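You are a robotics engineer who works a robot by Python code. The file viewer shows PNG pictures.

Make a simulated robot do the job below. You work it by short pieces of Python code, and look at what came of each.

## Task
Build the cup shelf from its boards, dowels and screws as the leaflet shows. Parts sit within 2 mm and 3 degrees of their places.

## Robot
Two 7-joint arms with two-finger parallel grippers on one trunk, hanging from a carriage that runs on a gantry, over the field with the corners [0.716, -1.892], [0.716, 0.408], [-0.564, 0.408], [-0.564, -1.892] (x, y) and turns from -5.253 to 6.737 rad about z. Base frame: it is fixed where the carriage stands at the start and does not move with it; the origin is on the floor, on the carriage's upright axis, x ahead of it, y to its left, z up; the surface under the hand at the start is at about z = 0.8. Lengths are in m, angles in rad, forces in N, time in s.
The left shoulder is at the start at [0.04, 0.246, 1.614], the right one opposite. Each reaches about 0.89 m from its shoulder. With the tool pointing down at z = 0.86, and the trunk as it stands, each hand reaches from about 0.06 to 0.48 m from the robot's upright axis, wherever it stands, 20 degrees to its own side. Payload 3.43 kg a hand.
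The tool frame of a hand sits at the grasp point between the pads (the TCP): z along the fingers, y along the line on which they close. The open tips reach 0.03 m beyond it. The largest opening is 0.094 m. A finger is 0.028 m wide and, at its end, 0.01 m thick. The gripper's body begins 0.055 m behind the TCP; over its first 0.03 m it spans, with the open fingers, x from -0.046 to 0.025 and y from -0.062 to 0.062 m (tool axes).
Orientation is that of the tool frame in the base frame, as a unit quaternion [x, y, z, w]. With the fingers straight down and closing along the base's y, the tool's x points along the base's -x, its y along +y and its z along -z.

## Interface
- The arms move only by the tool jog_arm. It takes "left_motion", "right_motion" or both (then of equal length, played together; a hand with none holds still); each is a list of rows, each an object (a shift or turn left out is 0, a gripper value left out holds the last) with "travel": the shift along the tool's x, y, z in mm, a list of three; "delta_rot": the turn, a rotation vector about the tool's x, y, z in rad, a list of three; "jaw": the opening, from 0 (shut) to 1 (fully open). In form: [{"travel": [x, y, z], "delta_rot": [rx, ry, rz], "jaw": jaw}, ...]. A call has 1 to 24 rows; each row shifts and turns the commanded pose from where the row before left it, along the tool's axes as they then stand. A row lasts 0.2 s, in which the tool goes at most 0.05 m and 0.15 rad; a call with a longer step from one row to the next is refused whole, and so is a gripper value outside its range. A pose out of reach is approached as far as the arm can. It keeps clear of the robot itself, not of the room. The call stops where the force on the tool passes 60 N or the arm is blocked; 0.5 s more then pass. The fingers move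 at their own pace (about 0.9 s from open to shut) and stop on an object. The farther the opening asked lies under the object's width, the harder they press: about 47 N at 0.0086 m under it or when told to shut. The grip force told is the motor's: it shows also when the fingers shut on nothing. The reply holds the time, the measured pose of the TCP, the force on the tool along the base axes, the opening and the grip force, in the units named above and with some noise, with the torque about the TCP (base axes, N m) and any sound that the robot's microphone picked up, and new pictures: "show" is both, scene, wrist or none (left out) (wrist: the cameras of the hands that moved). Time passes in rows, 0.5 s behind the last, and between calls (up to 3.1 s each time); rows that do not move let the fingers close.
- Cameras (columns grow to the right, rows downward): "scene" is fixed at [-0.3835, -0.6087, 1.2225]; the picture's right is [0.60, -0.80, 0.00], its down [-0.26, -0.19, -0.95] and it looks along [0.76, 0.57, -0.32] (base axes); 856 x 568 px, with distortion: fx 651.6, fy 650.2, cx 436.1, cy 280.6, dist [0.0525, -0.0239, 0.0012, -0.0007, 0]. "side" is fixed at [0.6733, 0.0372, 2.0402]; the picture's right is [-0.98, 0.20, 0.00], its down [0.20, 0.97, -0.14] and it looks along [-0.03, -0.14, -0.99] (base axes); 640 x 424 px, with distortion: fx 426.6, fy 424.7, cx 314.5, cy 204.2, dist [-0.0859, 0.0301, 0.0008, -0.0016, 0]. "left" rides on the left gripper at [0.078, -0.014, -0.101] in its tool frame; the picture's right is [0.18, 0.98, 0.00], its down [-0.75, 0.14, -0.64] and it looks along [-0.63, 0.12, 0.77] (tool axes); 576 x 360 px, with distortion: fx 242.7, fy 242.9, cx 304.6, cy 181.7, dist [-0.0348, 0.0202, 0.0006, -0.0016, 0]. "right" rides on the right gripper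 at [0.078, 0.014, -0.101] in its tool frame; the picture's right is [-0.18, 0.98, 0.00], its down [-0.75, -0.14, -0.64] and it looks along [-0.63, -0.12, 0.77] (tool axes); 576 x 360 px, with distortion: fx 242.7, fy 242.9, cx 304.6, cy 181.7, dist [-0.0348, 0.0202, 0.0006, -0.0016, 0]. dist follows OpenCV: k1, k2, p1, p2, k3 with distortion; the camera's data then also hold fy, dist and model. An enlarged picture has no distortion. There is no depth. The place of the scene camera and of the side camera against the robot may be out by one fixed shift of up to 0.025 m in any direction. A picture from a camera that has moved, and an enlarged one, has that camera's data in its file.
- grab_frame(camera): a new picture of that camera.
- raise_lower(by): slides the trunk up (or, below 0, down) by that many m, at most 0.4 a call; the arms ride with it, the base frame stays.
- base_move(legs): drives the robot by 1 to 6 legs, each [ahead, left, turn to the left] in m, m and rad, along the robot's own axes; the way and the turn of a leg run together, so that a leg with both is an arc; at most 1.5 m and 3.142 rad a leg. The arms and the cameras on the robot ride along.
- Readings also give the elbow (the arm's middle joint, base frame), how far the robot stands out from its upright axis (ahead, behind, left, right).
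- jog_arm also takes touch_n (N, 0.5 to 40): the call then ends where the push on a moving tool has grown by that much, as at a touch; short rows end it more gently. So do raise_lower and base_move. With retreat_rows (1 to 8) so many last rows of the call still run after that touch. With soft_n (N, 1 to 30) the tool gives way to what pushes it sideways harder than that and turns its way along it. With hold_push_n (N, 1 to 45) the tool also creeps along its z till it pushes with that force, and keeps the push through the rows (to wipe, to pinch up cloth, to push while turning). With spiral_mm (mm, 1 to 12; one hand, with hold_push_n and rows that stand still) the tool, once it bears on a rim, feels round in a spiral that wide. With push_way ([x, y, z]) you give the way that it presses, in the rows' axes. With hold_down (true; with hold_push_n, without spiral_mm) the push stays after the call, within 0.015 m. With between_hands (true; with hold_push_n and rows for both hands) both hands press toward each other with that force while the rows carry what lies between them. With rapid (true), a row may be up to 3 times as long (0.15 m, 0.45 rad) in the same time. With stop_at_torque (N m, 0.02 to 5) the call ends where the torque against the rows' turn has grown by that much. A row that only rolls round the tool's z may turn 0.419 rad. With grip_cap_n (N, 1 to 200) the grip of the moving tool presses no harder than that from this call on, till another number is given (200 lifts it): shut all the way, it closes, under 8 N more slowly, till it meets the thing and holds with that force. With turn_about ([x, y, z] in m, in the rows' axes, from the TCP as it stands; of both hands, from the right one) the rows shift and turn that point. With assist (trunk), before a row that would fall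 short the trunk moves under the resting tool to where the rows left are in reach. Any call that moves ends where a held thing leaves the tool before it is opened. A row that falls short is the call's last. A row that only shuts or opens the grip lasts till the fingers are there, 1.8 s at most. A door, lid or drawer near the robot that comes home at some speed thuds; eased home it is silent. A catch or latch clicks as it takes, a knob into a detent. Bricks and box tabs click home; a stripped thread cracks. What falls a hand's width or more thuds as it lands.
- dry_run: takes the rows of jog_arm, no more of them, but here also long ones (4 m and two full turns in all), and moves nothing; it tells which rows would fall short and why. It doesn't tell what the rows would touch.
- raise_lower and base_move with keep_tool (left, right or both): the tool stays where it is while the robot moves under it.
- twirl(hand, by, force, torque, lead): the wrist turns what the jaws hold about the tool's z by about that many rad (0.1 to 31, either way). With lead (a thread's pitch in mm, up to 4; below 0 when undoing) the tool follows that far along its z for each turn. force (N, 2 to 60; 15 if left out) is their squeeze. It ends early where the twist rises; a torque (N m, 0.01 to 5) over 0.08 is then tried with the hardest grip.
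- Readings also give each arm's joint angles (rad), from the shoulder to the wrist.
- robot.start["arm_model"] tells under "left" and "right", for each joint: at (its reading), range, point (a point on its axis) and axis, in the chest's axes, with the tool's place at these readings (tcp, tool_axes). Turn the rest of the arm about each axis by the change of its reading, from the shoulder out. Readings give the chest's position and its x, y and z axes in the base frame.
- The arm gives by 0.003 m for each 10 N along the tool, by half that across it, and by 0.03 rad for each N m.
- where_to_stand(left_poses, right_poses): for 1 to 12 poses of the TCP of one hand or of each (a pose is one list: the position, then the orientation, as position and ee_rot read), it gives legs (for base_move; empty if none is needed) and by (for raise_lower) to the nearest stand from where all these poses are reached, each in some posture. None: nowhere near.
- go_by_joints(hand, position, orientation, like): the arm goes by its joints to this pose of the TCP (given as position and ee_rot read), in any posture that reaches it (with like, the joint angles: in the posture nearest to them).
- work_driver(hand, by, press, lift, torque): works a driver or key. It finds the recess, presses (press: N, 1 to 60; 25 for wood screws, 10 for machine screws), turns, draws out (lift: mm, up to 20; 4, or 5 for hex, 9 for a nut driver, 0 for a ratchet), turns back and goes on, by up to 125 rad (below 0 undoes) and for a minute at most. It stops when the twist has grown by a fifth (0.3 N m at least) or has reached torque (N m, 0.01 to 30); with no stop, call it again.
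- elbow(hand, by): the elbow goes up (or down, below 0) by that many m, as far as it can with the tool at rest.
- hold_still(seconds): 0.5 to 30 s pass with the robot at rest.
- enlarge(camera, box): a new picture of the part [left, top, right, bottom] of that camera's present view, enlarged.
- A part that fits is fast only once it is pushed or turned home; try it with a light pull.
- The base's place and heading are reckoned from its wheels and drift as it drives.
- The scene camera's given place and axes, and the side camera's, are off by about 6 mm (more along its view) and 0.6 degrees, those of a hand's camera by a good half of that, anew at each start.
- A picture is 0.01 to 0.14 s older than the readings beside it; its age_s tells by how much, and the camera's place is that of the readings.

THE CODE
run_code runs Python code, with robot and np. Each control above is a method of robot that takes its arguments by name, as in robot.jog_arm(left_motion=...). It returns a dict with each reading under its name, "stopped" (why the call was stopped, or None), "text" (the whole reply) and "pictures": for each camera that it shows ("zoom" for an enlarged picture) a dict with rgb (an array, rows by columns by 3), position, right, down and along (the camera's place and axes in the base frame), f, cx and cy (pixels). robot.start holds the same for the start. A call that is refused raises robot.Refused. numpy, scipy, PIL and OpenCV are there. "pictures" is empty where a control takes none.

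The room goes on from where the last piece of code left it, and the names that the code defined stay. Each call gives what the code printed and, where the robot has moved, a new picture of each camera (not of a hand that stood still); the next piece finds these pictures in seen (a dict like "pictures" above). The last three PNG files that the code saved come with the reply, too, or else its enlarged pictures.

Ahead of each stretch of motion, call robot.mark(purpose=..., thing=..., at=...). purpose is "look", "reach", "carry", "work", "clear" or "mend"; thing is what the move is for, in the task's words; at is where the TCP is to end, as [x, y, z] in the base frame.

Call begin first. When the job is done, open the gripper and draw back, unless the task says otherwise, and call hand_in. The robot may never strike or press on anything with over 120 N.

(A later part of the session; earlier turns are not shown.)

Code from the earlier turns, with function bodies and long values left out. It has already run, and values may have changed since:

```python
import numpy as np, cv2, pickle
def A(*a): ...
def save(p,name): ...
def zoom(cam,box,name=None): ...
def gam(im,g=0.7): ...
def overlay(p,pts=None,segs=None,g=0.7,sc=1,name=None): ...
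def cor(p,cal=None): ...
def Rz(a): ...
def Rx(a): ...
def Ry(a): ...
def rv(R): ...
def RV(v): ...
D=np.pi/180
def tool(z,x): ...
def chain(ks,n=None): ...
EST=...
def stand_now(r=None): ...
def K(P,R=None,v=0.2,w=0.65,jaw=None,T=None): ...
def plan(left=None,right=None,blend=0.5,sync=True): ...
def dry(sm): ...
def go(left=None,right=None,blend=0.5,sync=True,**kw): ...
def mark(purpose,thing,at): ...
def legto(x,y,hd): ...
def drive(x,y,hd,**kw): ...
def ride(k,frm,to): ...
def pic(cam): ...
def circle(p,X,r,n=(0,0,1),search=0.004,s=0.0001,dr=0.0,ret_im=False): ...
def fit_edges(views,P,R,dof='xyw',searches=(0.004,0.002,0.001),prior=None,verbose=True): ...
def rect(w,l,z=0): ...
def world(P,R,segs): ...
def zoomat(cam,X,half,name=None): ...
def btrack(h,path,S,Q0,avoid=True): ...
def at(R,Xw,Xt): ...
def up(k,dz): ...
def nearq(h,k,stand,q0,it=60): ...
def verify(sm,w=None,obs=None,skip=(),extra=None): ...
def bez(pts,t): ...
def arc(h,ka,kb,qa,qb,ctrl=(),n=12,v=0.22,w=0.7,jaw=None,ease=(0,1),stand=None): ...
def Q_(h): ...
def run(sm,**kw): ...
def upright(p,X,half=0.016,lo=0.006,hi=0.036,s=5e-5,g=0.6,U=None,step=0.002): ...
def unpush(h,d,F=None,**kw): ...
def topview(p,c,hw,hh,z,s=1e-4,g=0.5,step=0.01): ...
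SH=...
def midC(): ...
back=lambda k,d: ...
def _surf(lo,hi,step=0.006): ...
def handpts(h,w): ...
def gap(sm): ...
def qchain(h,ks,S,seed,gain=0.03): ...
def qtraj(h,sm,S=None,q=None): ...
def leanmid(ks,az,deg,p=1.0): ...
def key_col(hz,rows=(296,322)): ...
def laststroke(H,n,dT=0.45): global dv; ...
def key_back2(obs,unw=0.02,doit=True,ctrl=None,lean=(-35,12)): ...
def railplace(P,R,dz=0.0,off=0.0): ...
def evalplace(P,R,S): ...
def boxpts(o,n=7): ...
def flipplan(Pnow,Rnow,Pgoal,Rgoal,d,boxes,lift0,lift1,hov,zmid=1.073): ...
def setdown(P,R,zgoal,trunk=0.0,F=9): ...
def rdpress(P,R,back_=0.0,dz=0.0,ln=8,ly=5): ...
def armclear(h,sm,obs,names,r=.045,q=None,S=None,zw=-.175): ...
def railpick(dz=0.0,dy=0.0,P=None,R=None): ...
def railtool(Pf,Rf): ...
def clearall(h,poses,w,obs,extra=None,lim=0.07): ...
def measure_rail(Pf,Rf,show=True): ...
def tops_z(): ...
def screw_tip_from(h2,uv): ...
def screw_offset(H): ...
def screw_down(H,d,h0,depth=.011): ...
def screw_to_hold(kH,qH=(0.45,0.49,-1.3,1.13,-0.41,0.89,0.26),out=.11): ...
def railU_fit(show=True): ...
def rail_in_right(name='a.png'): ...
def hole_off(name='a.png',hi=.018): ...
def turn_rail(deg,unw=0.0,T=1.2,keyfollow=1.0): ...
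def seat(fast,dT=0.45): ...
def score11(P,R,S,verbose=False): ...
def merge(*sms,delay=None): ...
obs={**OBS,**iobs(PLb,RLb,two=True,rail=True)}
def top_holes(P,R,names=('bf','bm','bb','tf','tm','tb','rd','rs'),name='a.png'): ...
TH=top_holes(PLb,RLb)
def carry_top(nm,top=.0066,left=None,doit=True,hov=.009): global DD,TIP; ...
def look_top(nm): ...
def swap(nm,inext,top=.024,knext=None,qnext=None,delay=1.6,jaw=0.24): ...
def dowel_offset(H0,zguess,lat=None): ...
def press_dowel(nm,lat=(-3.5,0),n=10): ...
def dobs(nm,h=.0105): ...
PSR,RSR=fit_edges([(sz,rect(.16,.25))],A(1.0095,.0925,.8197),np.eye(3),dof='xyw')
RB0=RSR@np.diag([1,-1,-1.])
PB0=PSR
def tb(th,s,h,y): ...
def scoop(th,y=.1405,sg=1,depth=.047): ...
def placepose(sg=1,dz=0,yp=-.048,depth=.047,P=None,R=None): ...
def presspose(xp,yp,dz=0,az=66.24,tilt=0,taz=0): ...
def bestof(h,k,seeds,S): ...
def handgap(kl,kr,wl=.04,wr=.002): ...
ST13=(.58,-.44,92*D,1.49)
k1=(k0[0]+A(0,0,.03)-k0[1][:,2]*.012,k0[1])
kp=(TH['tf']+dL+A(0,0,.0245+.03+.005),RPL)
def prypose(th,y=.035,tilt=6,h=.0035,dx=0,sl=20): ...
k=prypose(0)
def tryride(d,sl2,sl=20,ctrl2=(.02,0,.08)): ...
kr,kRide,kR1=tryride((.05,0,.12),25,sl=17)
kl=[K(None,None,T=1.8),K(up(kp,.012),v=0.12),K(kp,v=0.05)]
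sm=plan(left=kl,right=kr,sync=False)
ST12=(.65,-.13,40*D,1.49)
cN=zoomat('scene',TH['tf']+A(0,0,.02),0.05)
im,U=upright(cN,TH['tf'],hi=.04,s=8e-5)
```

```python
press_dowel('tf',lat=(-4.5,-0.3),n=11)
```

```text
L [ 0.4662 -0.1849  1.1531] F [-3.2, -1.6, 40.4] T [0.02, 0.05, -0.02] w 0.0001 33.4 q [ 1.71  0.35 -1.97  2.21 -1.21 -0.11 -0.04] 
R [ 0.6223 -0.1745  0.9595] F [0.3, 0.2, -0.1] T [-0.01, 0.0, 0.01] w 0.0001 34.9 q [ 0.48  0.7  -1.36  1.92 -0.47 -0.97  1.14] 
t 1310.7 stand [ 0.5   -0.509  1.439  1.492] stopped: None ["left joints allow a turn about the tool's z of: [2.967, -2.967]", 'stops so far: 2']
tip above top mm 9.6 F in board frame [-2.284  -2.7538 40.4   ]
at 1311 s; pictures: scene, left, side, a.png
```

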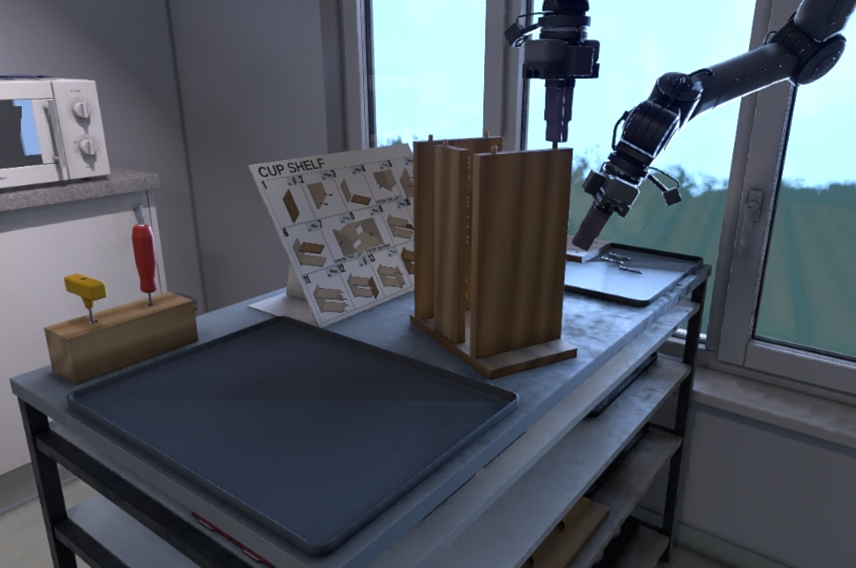

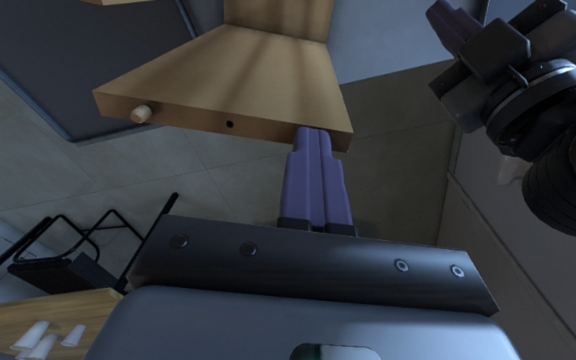

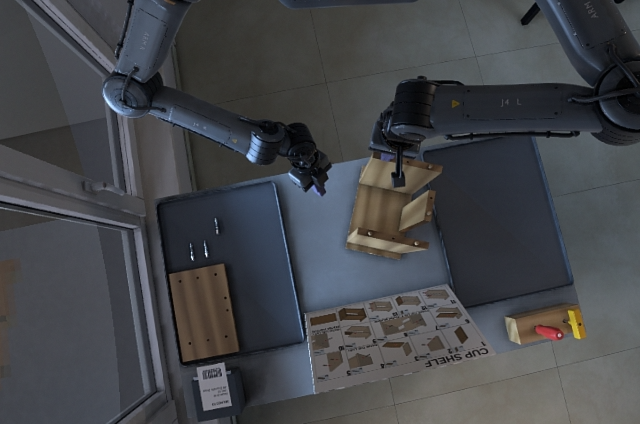

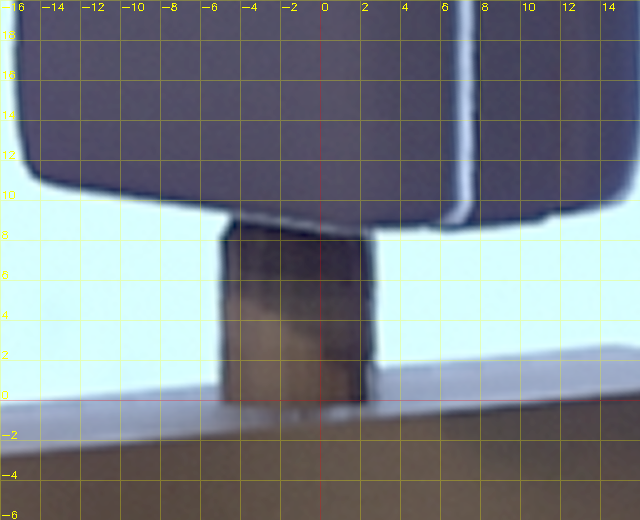

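```python
mark('clear','dowel',EST['left'][0]+A(0,0,.03)); r=unpush('left',A(0,0,.03))
cN=zoomat('scene',TH['tf']+A(0,0,.01),0.05); im,U=upright(cN,TH['tf'],hi=.02,s=5e-5); save(im,'b.png'); dobs('tf')
print(ST12, legto(ST12[0],ST12[1],40))
mark('reach','right side',ride(EST['right'],stand_now(),ST12)[0]); r=drive(ST12[0],ST12[1],40)
```

```text
L [ 0.4662 -0.1884  1.1821] F [0.5, 0.5, 0.5] T [-0.01, 0.05, -0.06] w 0.0001 33.0 q [ 1.76  0.37 -1.92  2.25 -1.24 -0.03 -0.01]  off [ 0.  -3.5 -1. ] mm [-7.  0.  0.] mrad
R [ 0.6246 -0.1773  0.9603] F [1.2, 0.5, 0.6] T [0.01, 0.02, 0.03] w 0.0001 35.2 q [ 0.48  0.7  -1.36  1.92 -0.47 -0.97  1.14]  off [ 2.3 -2.8  0.8] mm [0. 0. 0.] mrad
t 1312.0 stand [ 0.5   -0.509  1.439  1.492] stopped: None ["left joints allow a turn about the tool's z of: [2.967, -2.967]", 'stops so far: 2']
(0.65, -0.13, 0.6981317007977318, 1.49) [0.4142728520807957, 0.052123833279468464, -0.7410910626487537]
leg [ 0.414  0.052 -0.741]
L [0.8449 0.1298 1.1821] F [-0.4, -0.4, -0.4] T [0.0, 0.01, 0.04] w 0.0001 33.7 q [ 1.76  0.37 -1.92  2.25 -1.24 -0.03 -0.01] 
R [0.9697 0.028  0.9581] F [0.5, -1.0, -0.2] T [0.01, -0.02, 0.01] w 0.0001 35.7 q [ 0.48  0.7  -1.36  1.92 -0.47 -0.97  1.14] 
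t 1314.8 stand [ 0.651 -0.131  0.691  1.492] stopped: None ['stops so far: 2']
at 1315 s; pictures: scene, right, left, side, b.png
```

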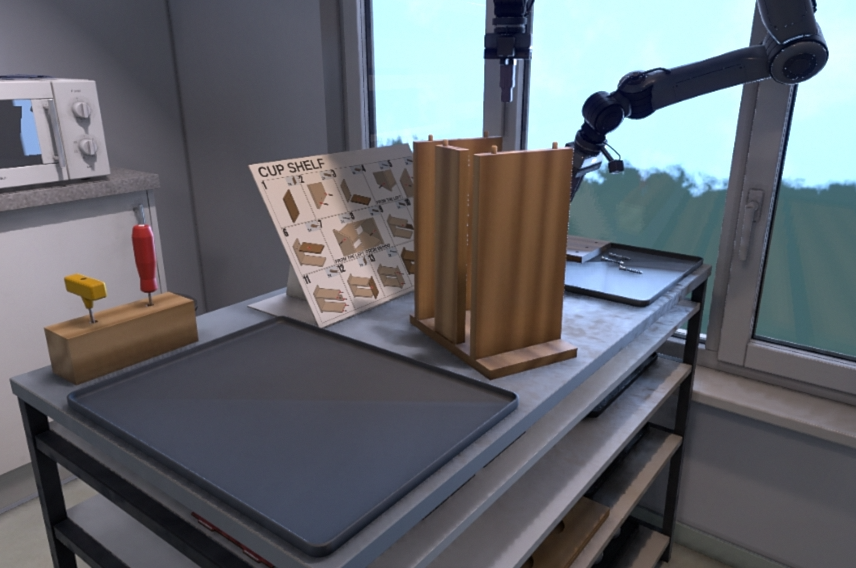

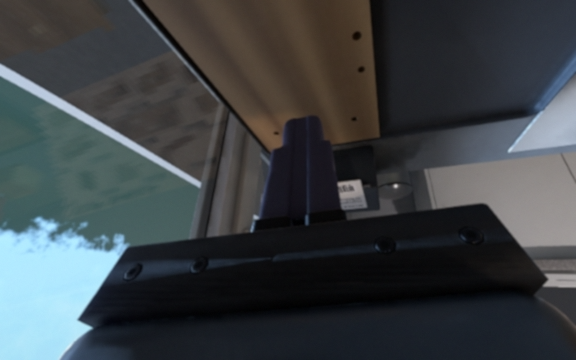

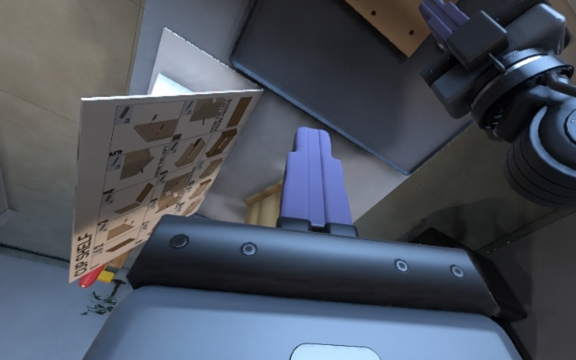

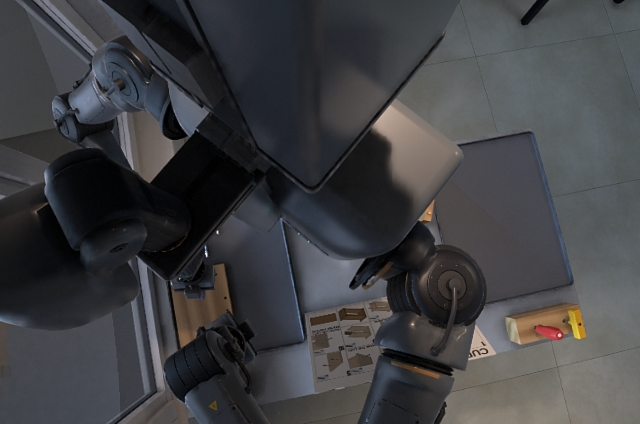

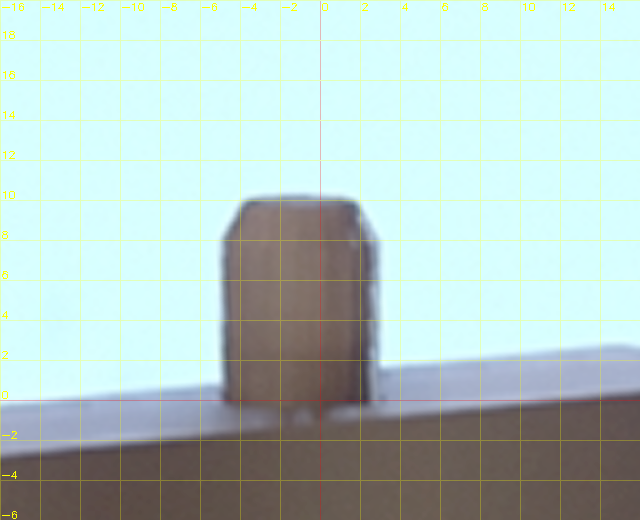

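```python
hz=zoom('right',[220,0,420,150]); h0=pic('right')
X=[PB0+RB0@A(*SH[nm],0) for nm in ('rd','rs','tb')]
for nm,x in zip(('rd','rs','tb'),X):
    c=circle(hz,x,.004 if nm!='rs' else .0035,search=.01); print(nm,(c-x)*1e3)
Pm,Rm=fit_edges([(h0,rect(.16,.25))],PSR,RSR,dof='xyw',searches=(0.008,0.003,0.0015))
print((Pm-PSR)*1e3)
overlay(cor(h0),segs=world(Pm,Rm,rect(.16,.25))+world(A(.99,.3,.87),np.eye(3),rect(.14,.12)),sc=2,name='a.png')
save(gam(hz['rgb']),'b.png')
```

```text
rd [-4.7  1.6  0. ]
rs [-4.7  1.7  0. ]
tb [-4.7  1.6  0. ]
fit [1.0057 0.0956 0.8197] rpy [0.   0.   0.75] n 70 inl 0.67 med px 0.73
[-3.7872  2.875   0.    ]
at 1315 s; pictures: a.png, b.png
```

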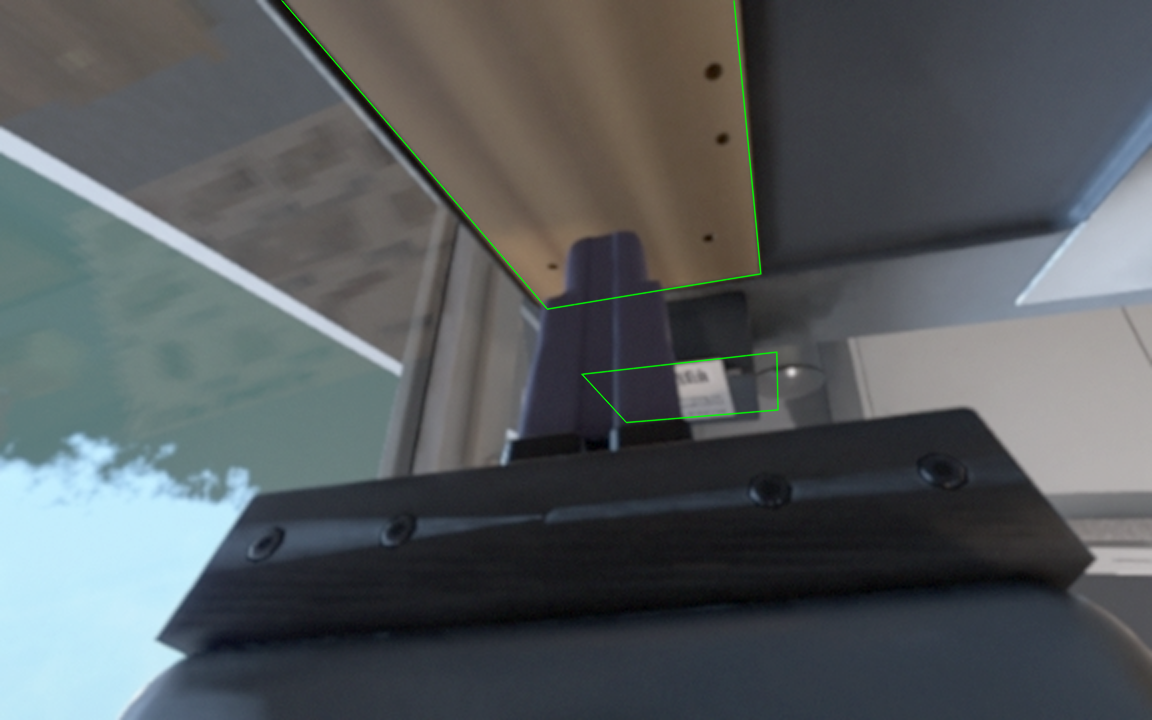

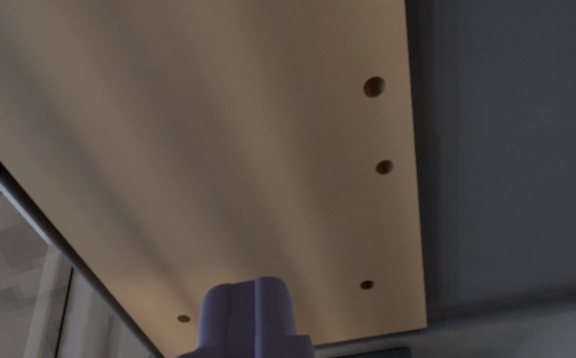

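```python
dO=A(-.0047,.0016,0)
def PP(th,dx=0): k=prypose(th,y=.03,h=.005,dx=dx,sl=17); return (k[0]+dO,k[1])
def SC(th,b=0): k=back(scoop(th),b); return (k[0]+dO,k[1])
kPh=PP(0,-.016); kLs=SC(25,.105)
qn,e,m=nearq('left',kLs,stand_now(),(.14,.57,-1.33,1.49,.44,-.05,-1.02))
k0=EST['left']
kl=arc('left',k0,kLs,Q_('left'),qn,ctrl=[k0[0]+A(.02,.02,-.05),kLs[0]+A(-.01,.01,.10)],w=0.6,n=14,jaw=0.43,v=0.16)
kr=[K(up(kPh,.035),v=0.12),K(kPh,v=0.04)]
sm=plan(left=kl,right=kr,sync=False); verify(sm,obs=obs,w={'right':.002,'left':.04}); print(gap(sm))
print(clearall('left',sm['left'][0],.04,obs),clearall('right',sm['right'][0],.002,obs))
print(armclear('left',sm,obs,['leaflet','shelfB']),armclear('right',sm,obs,['window']))
M,Q,E=qtraj('left',sm); print(np.round(M,2)); print(np.round(Q[::3],2)); print(dry(sm))
```

```text
left 23 rows; margin 0.25 at 0 q end [ 0.33  0.61 -1.65  1.49  0.64 -0.12 -0.85] elbow z min 1.21
     [(-0.0026, 'wrist', 'leaflet', 15), (0.0355, 'cam', 'leaflet', 22), (0.0491, 'tips', 'sideR', 22), (0.0502, 'body', 'leaflet', 19)]
right 23 rows; margin 0.61 at 0 q end [ 0.45  0.44 -1.55  1.52 -0.31 -0.9   0.99] elbow z min 1.2
     [(0.0071, 'tips', 'table', 11), (0.0117, 'tips', 'sideR', 9), (0.0213, 'fingers', 'sideR', 11), (0.0351, 'fingers', 'table', 11)]
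(0.045, 22)
{'table': (0.064, 22), 'sideR': (0.049, 22), 'leaflet': (-0.003, 15)} {'table': (0.007, 11), 'sideR': (0.012, 9)}
(-0.011, 'leaflet', 14) (0.07, 'window', 0)
[0.25 0.28 0.3  0.34 0.37 0.42 0.47 0.51 0.57 0.62 0.65 0.67 0.7  0.73 0.76 0.79 0.82 0.85 0.87 0.88 0.85 0.82 0.81]
[[ 1.76  0.4  -1.93  2.25 -1.22 -0.03 -0.05]
 [ 1.65  0.61 -1.93  2.18 -1.02  0.06 -0.35]
 [ 1.48  0.78 -1.94  2.05 -0.77  0.23 -0.62]
 [ 1.25  0.87 -1.93  1.9  -0.48  0.42 -0.76]
 [ 0.97  0.89 -1.87  1.75 -0.13  0.51 -0.76]
 [ 0.67  0.84 -1.77  1.64  0.22  0.44 -0.71]
 [ 0.45  0.74 -1.7   1.56  0.48  0.18 -0.74]
 [ 0.33  0.62 -1.66  1.5   0.63 -0.09 -0.84]]
every row is in reach
at 1315 s; pictures: scene, side
```

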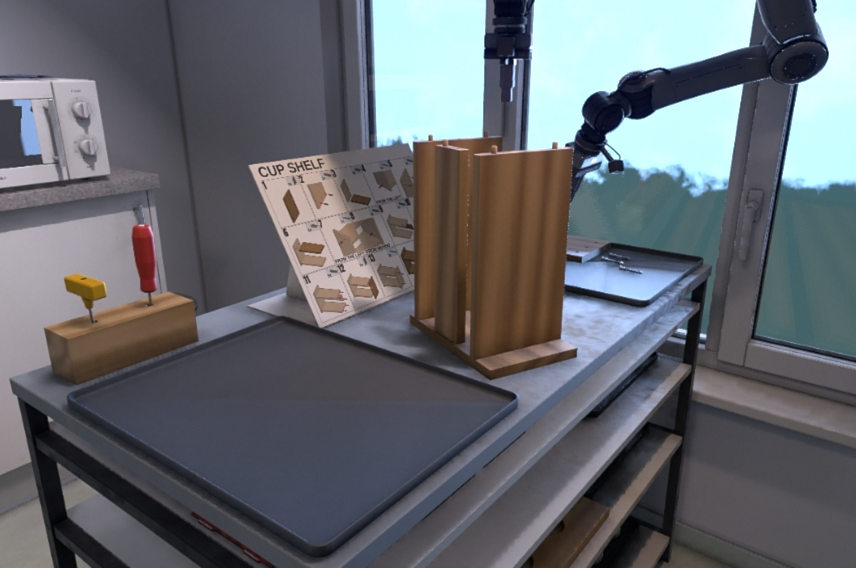

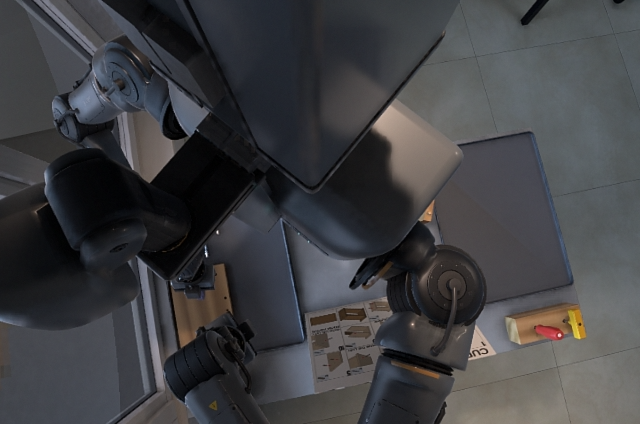

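```python
Rv_=Ry(65*D)@kLs[1]; dr=rv(Rv_@k0[1].T); print(np.degrees(dr))
n=12; kl=[]
for u in np.arange(1,n+1)/n:
    P=bez([k0[0],k0[0]+A(.03,0,-.07),kLs[0]+A(.0,0,.10),kLs[0]],u) if False else (1-u)**3*k0[0]+3*u*(1-u)**2*(k0[0]+A(.03,0,-.08))+3*u*u*(1-u)*(kLs[0]+A(0,0,.09))+u**3*kLs[0]
    kl.append(K(P,Ry(-65*D*u)@RV(dr*u)@k0[1],v=0.16,w=0.55,jaw=0.43))
sm=plan(left=kl,right=kr,sync=False); verify(sm,obs=obs,w={'right':.002,'left':.04}); print(gap(sm))
print(armclear('left',sm,obs,['leaflet','shelfB']),armclear('right',sm,obs,['window']))
M,Q,E=qtraj('left',sm); print(np.round(M,2)); print(np.round(Q[::3],2),np.round(E[::3],2)); print(dry(sm))
```

```text
[ 0.0858 -0.0858 66.6832]
left 18 rows; margin 0.22 at 12 q end [ 0.7   0.48 -2.28  1.43  0.96 -0.35 -0.53] elbow z min 1.24
     [(0.0355, 'cam', 'leaflet', 17), (0.0371, 'wrist', 'leaflet', 17), (0.0491, 'tips', 'sideR', 17), (0.0533, 'body', 'leaflet', 17)]
right 18 rows; margin 0.61 at 0 q end [ 0.45  0.44 -1.55  1.52 -0.31 -0.9   0.99] elbow z min 1.2
     [(0.0071, 'tips', 'table', 11), (0.0117, 'tips', 'sideR', 9), (0.0213, 'fingers', 'sideR', 11), (0.0351, 'fingers', 'table', 11)]
(0.045, 17)
(0.043, 'leaflet', 17) (0.07, 'window', 0)
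[0.24 0.26 0.25 0.25 0.26 0.28 0.3  0.32 0.36 0.33 0.26 0.23 0.22 0.23 0.25 0.26 0.28 0.28]
[[ 1.76  0.38 -1.93  2.25 -1.23 -0.06  0.  ]
 [ 1.65  0.42 -2.    2.26 -1.11 -0.37  0.11]
 [ 1.46  0.53 -2.08  2.22 -0.82 -0.73  0.02]
 [ 1.24  0.64 -2.24  2.11 -0.06 -0.87 -0.47]
 [ 1.01  0.6  -2.34  1.88  0.6  -0.7  -0.71]
 [ 0.77  0.52 -2.3   1.55  0.9  -0.43 -0.6 ]] [[0.71 0.36 1.54]
 [0.7  0.38 1.5 ]
 [0.66 0.39 1.44]
 [0.61 0.39 1.38]
 [0.6  0.37 1.32]
 [0.58 0.32 1.26]]
every row is in reach
at 1315 s; pictures: scene, side
```

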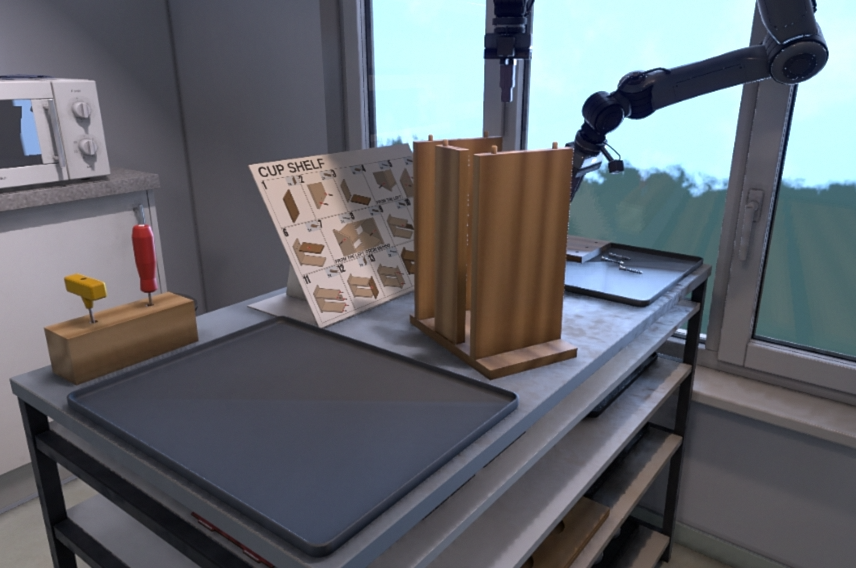

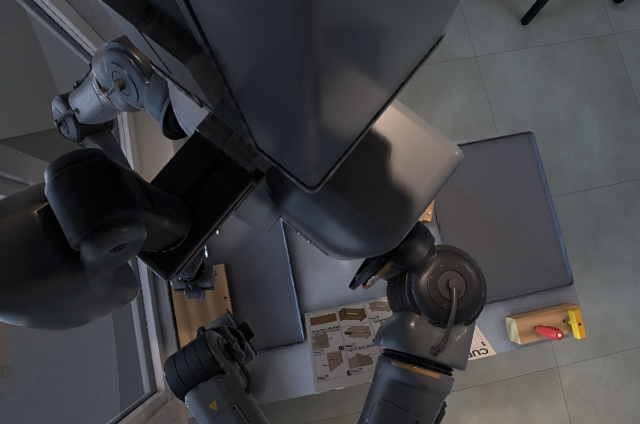

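```python
def boardld(yp=-.048,depth=.047):
    # side R in the left tool's axes (tool x = -y')
    return _surf(A(-.125+yp,-.008,-depth),A(.125+yp,.008,.16-depth),.02)
ldR=boardld(); k=SC(25); X=ldR@k[1].T+k[0]; print(X.min(0),X.max(0))
def flipR(k0,kE,q0,S,n=20,c1=(-.05,0,.17),c2=(.06,-.02,-.03)):
    """lift first, then roll half a turn about the fingers while going to kE"""
    Rn=kE[1]@Rz(-np.pi); dr=rv(Rn@k0[1].T); ks=[]
    for u in np.arange(1,n+1)/n:
        P=(1-u)**3*k0[0]+3*u*(1-u)**2*(k0[0]+A(*c1))+3*u*u*(1-u)*(kE[0]+A(*c2))+u**3*kE[0]
        a=np.clip((u-.12)/.88,0,1); ks.append((P,RV(dr*u)@k0[1]@Rz(np.pi*a)))
    return ks
kE=ride(placepose(1,.095),ST13,stand_now()); print(kE)
kl0=up(back(SC(25),.01),.02)
ks=flipR(kl0,kE,None,None)
M2,Q2,E2=btrack('left',chain([kLs,SC(25),kl0]+ks),[stand_now()],Q[-1]); print(np.round(M2[::3,0],2),np.round(Q2[::6,0],2),np.round(E2[::6,0],2))
o3={k:v for k,v in obs.items() if k!='sideR'}
print(clearall('left',ks,.016,o3,ldR,lim=.1))
for u in np.linspace(0,1,7):
    s=np.array(stand_now())*(1-u)+np.array(ST13)*u; print(np.round(ride(kE,stand_now(),s)[0],2),clearall('left',[ride(kE,stand_now(),s)],.016,o3,ldR,lim=.08))
M3,Q3,E3=btrack('left',chain([placepose(1,.095),placepose(1,0),back(placepose(1,.008),.09)]),[ST13],Q2[-1,0]); print(M3.min(),np.round(Q3[-1,0],2))
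```

```text
[ 0.9428 -0.0309  0.8037] [1.0945 0.2191 0.8858]
(array([0.7945, 0.2046, 1.2181]), array([[-0.9711,  0.    ,  0.2386],
       [-0.2386,  0.    , -0.9711],
       [ 0.    , -1.    ,  0.    ]]))
[ 0.28  0.37  0.24  0.13  0.12  0.13  0.14 -0.31] [[ 0.7   0.48 -2.28  1.43  0.96 -0.35 -0.53]
 [ 0.91  0.48 -2.32  1.5   0.8  -0.22 -0.53]
 [ 1.26  0.78 -2.45  1.85  0.65  0.23 -1.66]
 [ 1.48  1.01 -2.42  1.93  0.36  0.8  -2.8 ]] [[0.58 0.31 1.24]
 [0.62 0.34 1.28]
 [0.56 0.41 1.39]
 [0.5  0.42 1.45]]
{'table': (0.054, 0), 'leaflet': (0.013, 6), 'parcel': (0.025, 0), 'window': (0.097, 0)}
[0.79 0.2  1.22] {}
[0.73 0.17 1.22] {}
[0.66 0.13 1.22] {}
[0.6  0.08 1.22] {}
[0.53 0.02 1.22] {'shelfB': (0.051, 0), 'dwbb': (0.046, 0), 'dwbf': (0.076, 0)}
[ 0.46 -0.05  1.22] {'shelfB': (0.048, 0), 'railI': (0.047, 0), 'dwbb': (0.04, 0), 'dwrd': (0.037, 0)}
[ 0.4  -0.12  1.22] {'shelfT': (0.047, 0), 'railI': (0.048, 0), 'dwrd': (0.061, 0), 'dwtb': (0.048, 0)}
-0.48963482262075697 [ 1.1   0.86 -2.25  1.22  1.26  1.54 -2.96]
at 1315 s; pictures: none, as the robot has not moved
```

```python
def flipR(k0,kE,n=20,c1=(-.03,-.02,.15),c2=(.08,-.04,-.03),a0=.15):
    Rn=kE[1]@Rz(np.pi); dr=rv(Rn@k0[1].T); ks=[]
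    for u in np.arange(1,n+1)/n:
        P=(1-u)**3*k0[0]+3*u*(1-u)**2*(k0[0]+A(*c1))+3*u*u*(1-u)*(kE[0]+A(*c2))+u**3*kE[0]
        a=np.clip((u-a0)/(1-a0),0,1); ks.append((P,RV(dr*u**1.5)@k0[1]@Rz(-np.pi*a)))
    return ks
ks=flipR(kl0,kE)
for q0 in (Q[-1],A(.33,.61,-1.65,1.49,.64,-.12,-.85)):
    M2,Q2,E2=btrack('left',chain([kLs,SC(25),kl0]+ks),[stand_now()],q0); print(np.round(M2[::3,0],2),np.round(Q2[::6,0],2),np.round(Q2[-1,0],2),np.round(E2[::6,0],2))
    M3,Q3,E3=btrack('left',chain([placepose(1,.095),placepose(1,0),back(placepose(1,.008),.09)]),[ST13],Q2[-1,0]); print(M3.min(),np.round(Q3[::2,0],2))
print(clearall('left',ks,.016,o3,ldR,lim=.1))
```

```text
[0.28 0.37 0.32 0.39 0.43 0.47 0.5  0.55] [[ 0.7   0.48 -2.28  1.43  0.96 -0.35 -0.53]
 [ 0.85  0.45 -2.25  1.51  0.8  -0.37 -0.48]
 [ 1.02  0.85 -2.13  1.94  0.5  -0.02  0.49]
 [ 1.22  1.13 -2.06  2.02  0.12  0.62  1.58]] [ 1.34  1.12 -2.02  1.87 -0.24  1.22  2.26] [[0.58 0.31 1.24]
 [0.62 0.32 1.27]
 [0.53 0.39 1.35]
 [0.46 0.41 1.42]]
0.4034566104229671 [[ 1.34  1.12 -2.02  1.87 -0.24  1.22  2.26]
 [ 1.18  0.95 -2.08  1.62 -0.16  1.27  2.14]
 [ 1.27  0.97 -2.16  1.43 -0.2   1.5   2.09]]
[0.81 0.6  0.78 0.72 0.56 0.49 0.5  0.59] [[ 0.33  0.61 -1.65  1.49  0.64 -0.12 -0.85]
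 [ 0.46  0.58 -1.63  1.55  0.48 -0.18 -0.82]
 [ 0.47  0.92 -1.41  1.96  0.09  0.03  0.28]
 [ 0.59  1.15 -1.24  2.01 -0.3   0.61  1.41]] [ 0.83  1.1  -1.29  1.82 -0.87  1.15  1.92] [[0.49 0.27 1.21]
 [0.53 0.29 1.22]
 [0.45 0.35 1.29]
 [0.41 0.38 1.36]]
0.38646061849343627 [[ 0.83  1.1  -1.29  1.82 -0.87  1.15  1.92]
 [ 0.86  0.94 -1.51  1.54 -0.94  1.19  1.64]
 [ 1.2   0.87 -1.96  1.28 -1.08  1.52  1.35]]
{'table': (0.051, 0), 'leaflet': (0.046, 9), 'parcel': (0.024, 0), 'window': (0.098, 0)}
at 1315 s; pictures: none, as the robot has not moved
```

```python
mark('reach','right side',kPh[0]); r=run(sm)
hl=pic('left'); hr=pic('right')
overlay(cor(hl),segs=world(PSR+dO,RSR,rect(.16,.25)),sc=2,name='a.png')
overlay(cor(hr),segs=world(PSR+dO,RSR,rect(.16,.25))+world(PSR+dO,RSR,rect(.16,.25,-.016)),sc=2,name='b.png')
```

```text
L [0.8933 0.1412 0.9029] F [0.2, 1.1, 0.8] T [0.0, 0.0, -0.04] w 0.04 0.1 q [ 0.6   0.53 -2.12  1.45  0.88 -0.28 -0.62]  off [-0.6 -1.7 -0.3] mm [ 3.  1. -3.] mrad
R [0.9025 0.0383 0.8422] F [-0.8, 0.5, 0.0] T [0.01, 0.01, 0.0] w 0.0001 35.0 q [ 0.45  0.44 -1.55  1.53 -0.31 -0.9   0.98]  off [-1.2  1.7  1.9] mm [ 2.  2. -3.] mrad
t 1318.8 stand [ 0.651 -0.13   0.69   1.492] stopped: None ["left joints allow a turn about the tool's z of: [2.618, -4.887]", "right joints allow a turn about the tool's z of: [3.491, -5.061]", 'stops so far: 2']
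at 1319 s; pictures: scene, right, left, side, a.png, b.png
```

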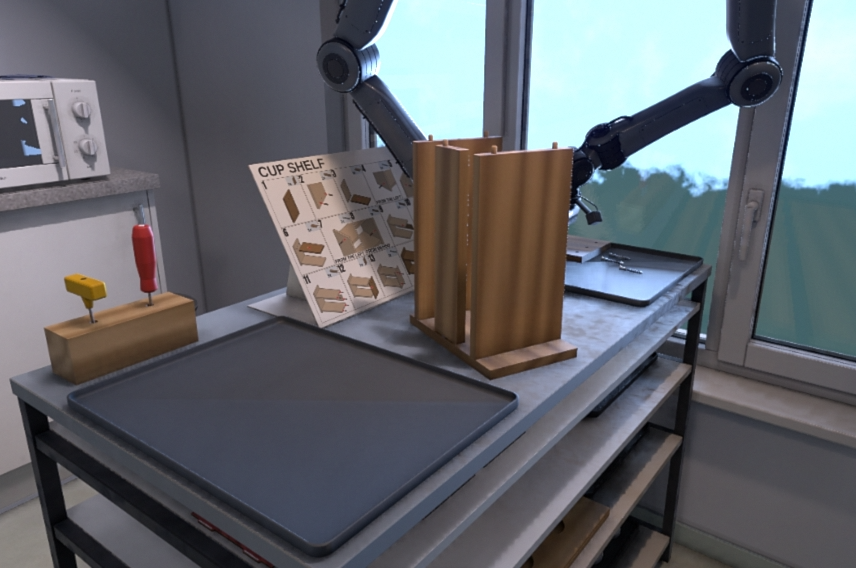

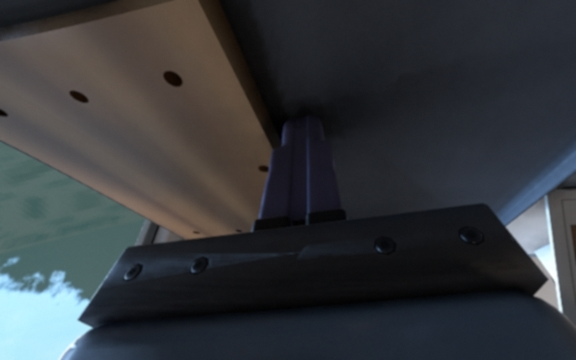

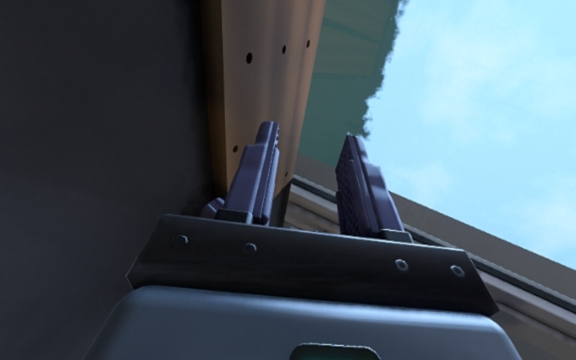

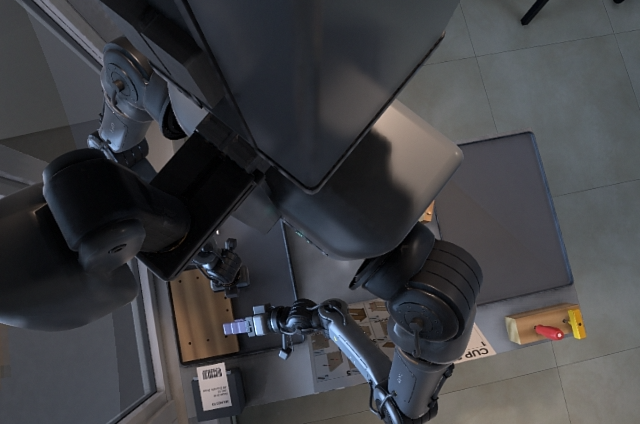

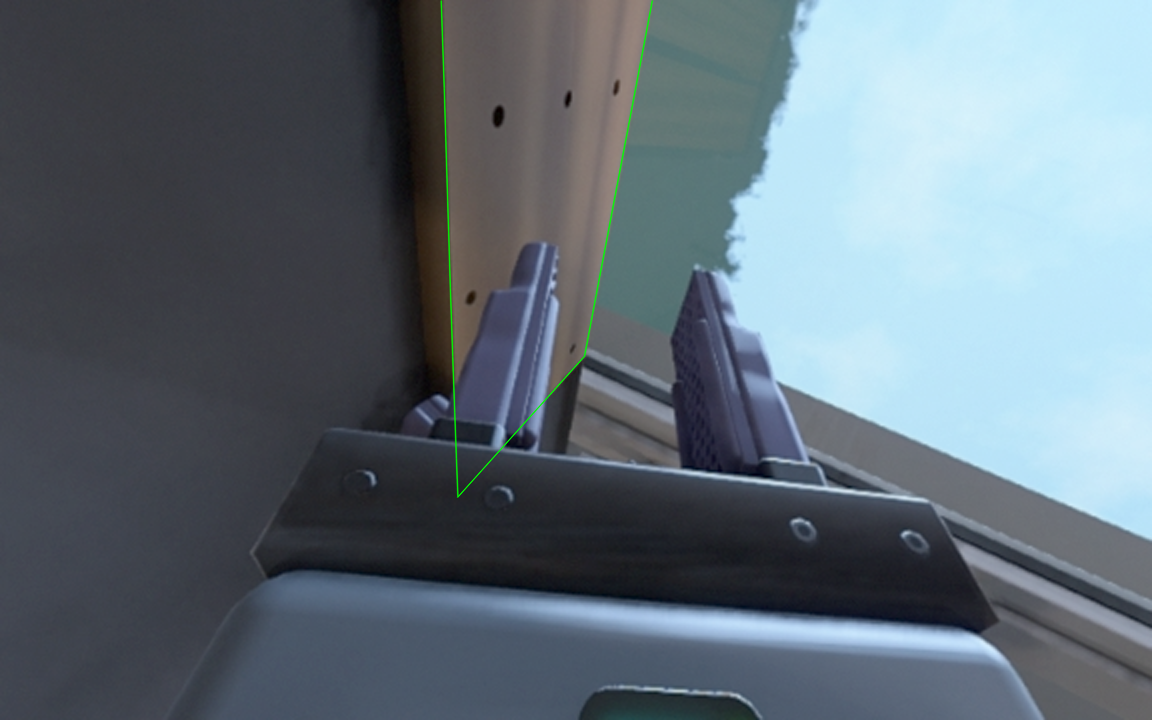

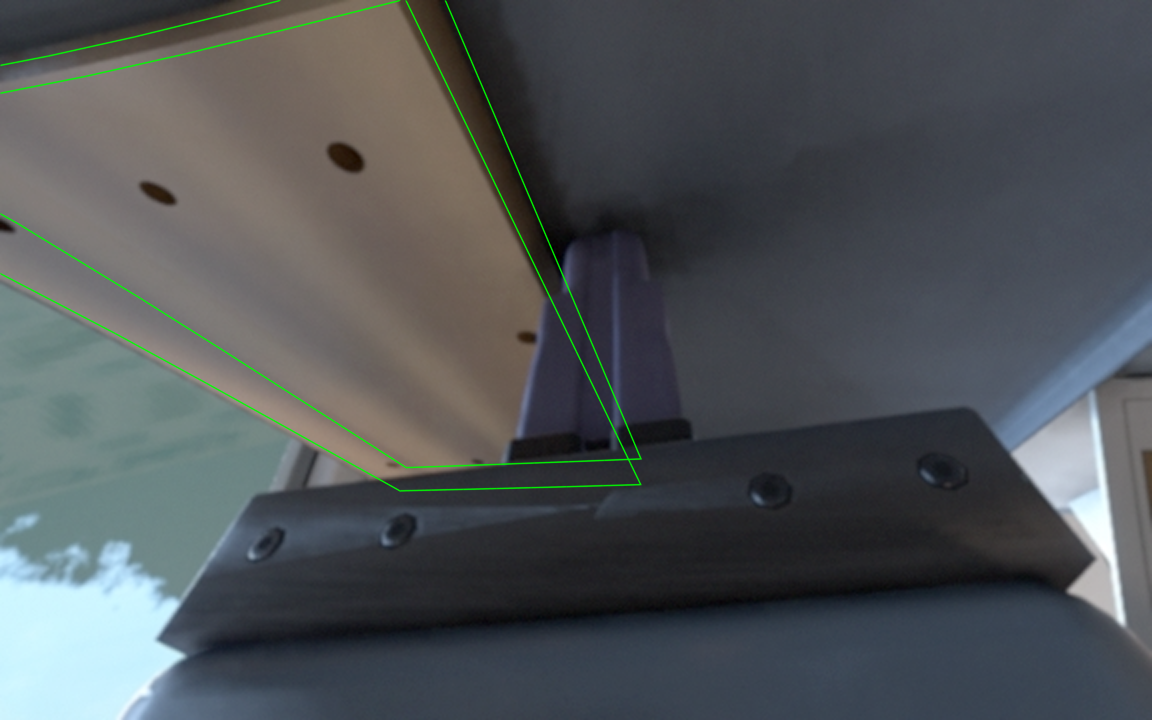

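```python
s0=zoomat('side',A(1.08,0.17,0.8145),0.08)
P0=EST['right'][0].copy(); mark('work','right side',P0+A(.018,0,-.0025))
r=go(right=[K(P0+A(.007,0,-.0025),None,v=0.02),K(P0+A(.022,0,-.0025),None,v=0.012)],blend=0.2,touch_n=7,check=False)
print((EST['right'][0]-P0)*1e3)
s1=zoomat('side',A(1.08,0.17,0.8145),0.08)
save(np.hstack([topview(cor(s),A(1.07,0.19,0),.04,.05,.8145,s=2e-4) for s in (s0,s1)]),'a.png')
```

```text
L [0.8929 0.1409 0.9029] F [-0.7, 0.6, 0.1] T [-0.01, 0.0, -0.01] w 0.04 0.1 q [ 0.6   0.53 -2.12  1.45  0.88 -0.28 -0.62]  off [-0.7 -0.7 -0.1] mm [ 2.  1. -1.] mrad
R [0.9242 0.0384 0.8394] F [-2.4, 0.2, 0.0] T [0.01, 0.07, 0.03] w 0.0001 35.3 q [ 0.46  0.46 -1.52  1.51 -0.34 -0.86  0.98]  off [-0.6  0.3 -0.6] mm [1. 1. 0.] mrad
t 1321.1 stand [ 0.651 -0.13   0.69   1.492] stopped: None ["right joints allow a turn about the tool's z of: [3.491, -5.061]", 'stops so far: 2']
[21.7   0.15 -2.8 ]
at 1321 s; pictures: scene, right, side, a.png
```

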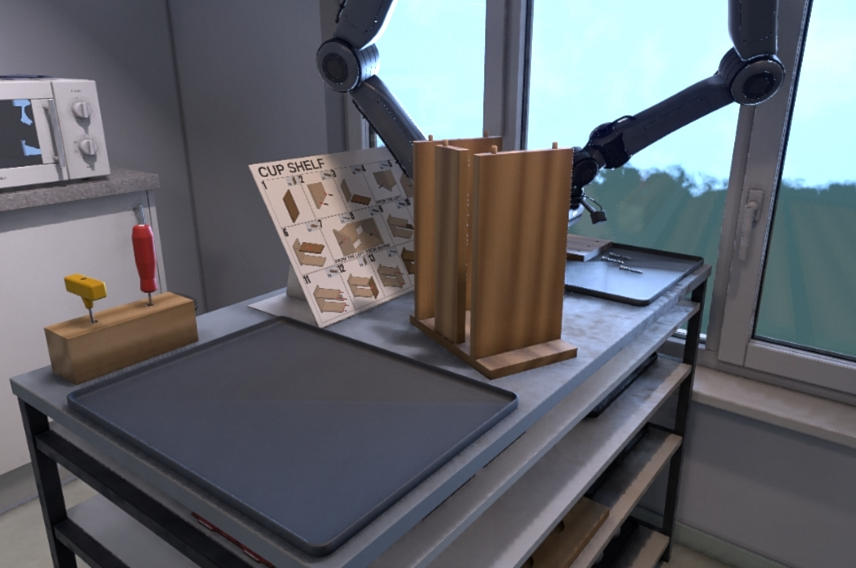

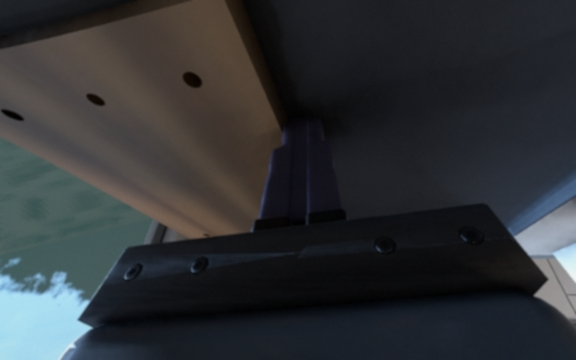

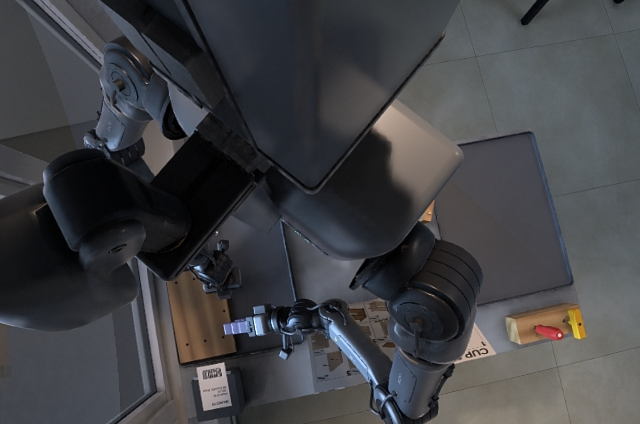

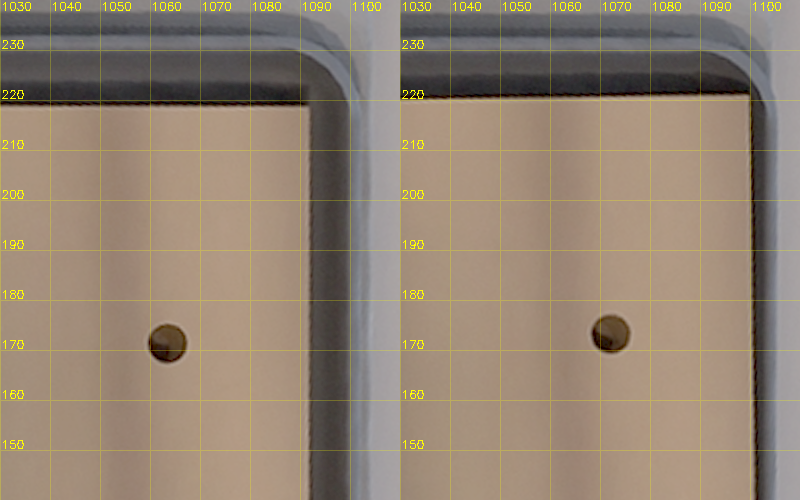

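```python
sz=zoomat('side',A(1.02,0.0925,0.82),0.23)
PS2,RS2=fit_edges([(sz,rect(.16,.25))],PSR+A(.009,.001,0),RSR,dof='xyw')
overlay(cor(sz),segs=world(PS2,RS2,rect(.16,.25)),name='a.png')
YAW=rv(RS2)[2]; FE=PS2+RS2@A(.08,0,-.016); print('front bottom edge',FE,np.degrees(YAW))
def bframe(th):
    """origin: middle of the board's front bottom edge; columns: toward the front, along the edge, face normal"""
    t=np.radians(th); d=min(.0108*np.tan(t),.016*np.sin(t)); return FE+dO+RS2@A(-d,0,0),RS2@Ry(t)
def bpt(th,s,h,y): P,R=bframe(th); return P+R@A(-s,y,h)
def SC(th,b=0,y=.048):
    P,R=bframe(th); return back((bpt(th,.113,.008,y),tool(R[:,0],R[:,1])),b)
CT=A(.014,-.010,.03)
def PP(th,h=.006,rot=.3,dl=5):
    R=Rx(dl*D*th/68)@Ry(rot*th*D)@kPh[1]; return at(R,bpt(th,.16,h,-.0625),CT)
print('contact now',EST['right'][0]+EST['right'][1]@CT,'model',bpt(0,.16,.004,-.0625))
def holdtray(x=.855,y=.15,pitch=60,dz=0):
    R=tool(A(np.cos(pitch*D),0,-np.sin(pitch*D)),A(0,1,0)); return at(R,A(x,y,.8037+dz)+dO,A(0,-.03,.03))
kHT=holdtray(); print(kHT[1][:,1])
for rot in (0,.3):
    ps=[PP(t,rot=rot) for t in range(0,69,4)]; M,Q,E=btrack('right',ps,[stand_now()],Q_('right'))
    print(rot,'margin',M.min().round(2),np.round(Q[-1,0],2),'elbow',np.round(E[-1,0],2),clearall('right',ps,.002,{'window':obs['window']},lim=.2))
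    print('  gap to holder',min(handgap(kHT,k) for k in ps),'to grip',[handgap(SC(68,b),ps[-1]) for b in (0,.05,.105)])
M,Q,E=btrack('left',chain([EST['left'],up(kHT,.02),kHT,up(kHT,.1),SC(68,.105),SC(68),SC(68,.04)]),[stand_now()],Q_('left')); print(np.round(M[:,0],2),np.round(Q[-1,0],2),np.round(E[-1,0],2))
print(clearall('left',[kHT,SC(68)],.04,{k:obs[k] for k in ('leaflet','parcel','window','rimW')},lim=.15))
```

```text
fit [1.0194 0.0941 0.8197] rpy [0.   0.   0.78] n 107 inl 0.73 med px 0.35
front bottom edge [1.0994 0.0952 0.8037] 0.7778399457849058
contact now [0.9372 0.0335 0.8077] model [0.9355 0.0321 0.8077]
[ 0.866 -0.     0.5  ]
0 margin 0.61 [ 0.52  0.71 -1.19  1.9  -0.81 -0.87  1.22] elbow [ 1.08 -0.35  1.26] {'window': (0.117, 17)}
  gap to holder 0.057 to grip [0.033, 0.038, 0.037]
0.3 margin 0.45 [ 0.58  0.72 -1.1   1.74 -1.01 -0.4   1.31] elbow [ 1.09 -0.35  1.27] {'window': (0.048, 17)}
  gap to holder 0.057 to grip [0.037, 0.04, 0.042]
[0.44 0.45 0.49 0.56 0.55 0.58 0.61 0.67 0.68 0.55 0.47 0.37 0.45] [ 0.95  0.25 -1.66  1.36 -0.73 -0.62  0.1 ] [0.7  0.3  1.29]
{'leaflet': (0.042, 0), 'parcel': (0.076, 0), 'window': (0.096, 1), 'rimW': (0.063, 0)}
at 1321 s; pictures: a.png
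```

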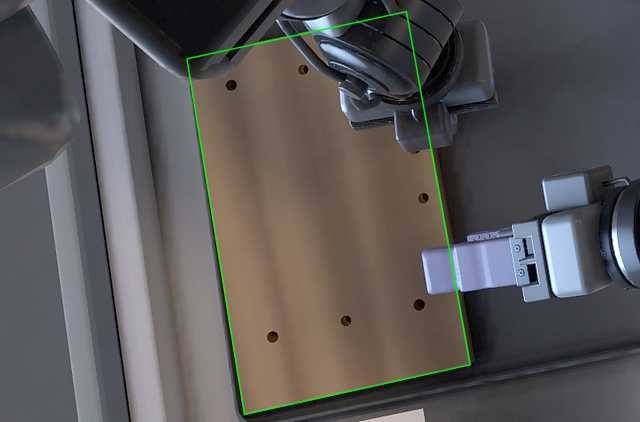

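```python
kl0=up(SC(68,.02),.02); kl0=(kl0[0]+A(-.01,0,0),kl0[1])
def flipR(k0,kE,n=22,c1=(-.05,0,.07),c2=(.08,-.03,-.03),a0=.15,p=1.0):
    Rn=kE[1]@Rz(np.pi); ks=[]; z0=k0[1][:,2]; pit=np.arcsin(-z0[2]); R0=Ry(-pit)@k0[1]; dr=rv(Rn@R0.T)
    for u in np.arange(1,n+1)/n:
        P=(1-u)**3*k0[0]+3*u*(1-u)**2*(k0[0]+A(*c1))+3*u*u*(1-u)*(kE[0]+A(*c2))+u**3*kE[0]
        a=np.clip((u-a0)/(1-a0),0,1); ks.append((P,RV(dr*u**1.6)@Ry(pit*(1-u)**1.5)@R0@Rz(-np.pi*a)))
    return ks
ks=flipR(kl0,kE)
M2,Q2,E2=btrack('left',chain([SC(68,.0),kl0]+ks),[stand_now()],Q[-1,0]); print(np.round(M2[::2,0],2),np.round(Q2[::5,0],2),np.round(Q2[-1,0],2),np.round(E2[::6,0],2))
M3,Q3,E3=btrack('left',chain([placepose(1,.095),placepose(1,0),back(placepose(1,.008),.09)]),[ST13],Q2[-1,0]); print(M3.min(),np.round(Q3[::2,0],2))
print(clearall('left',ks,.016,o3,ldR,lim=.1))
```

```text
[0.37 0.53 0.67 0.71 0.61 0.53 0.49 0.47 0.48 0.51 0.56 0.63] [[ 0.91  0.17 -1.69  1.17 -0.64 -0.55  0.02]
 [ 0.94  0.54 -1.77  1.74 -0.23 -0.67 -0.08]
 [ 0.77  0.86 -1.65  1.98  0.06 -0.31  0.29]
 [ 0.74  1.1  -1.54  2.04 -0.03  0.28  1.02]
 [ 0.82  1.18 -1.46  1.95 -0.3   0.89  1.77]] [ 0.98  1.13 -1.51  1.84 -0.68  1.18  2.02] [[0.71 0.28 1.28]
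 [0.59 0.36 1.3 ]
 [0.47 0.38 1.33]
 [0.42 0.39 1.38]]
0.4992974826342951 [[ 0.99  1.13 -1.51  1.84 -0.69  1.18  2.02]
 [ 0.97  0.96 -1.69  1.57 -0.71  1.23  1.79]
 [ 1.22  0.92 -2.    1.35 -0.82  1.51  1.59]]
{'table': (0.056, 0), 'leaflet': (0.065, 13), 'parcel': (0.019, 0), 'window': (0.09, 6)}
at 1321 s; pictures: none, as the robot has not moved
```

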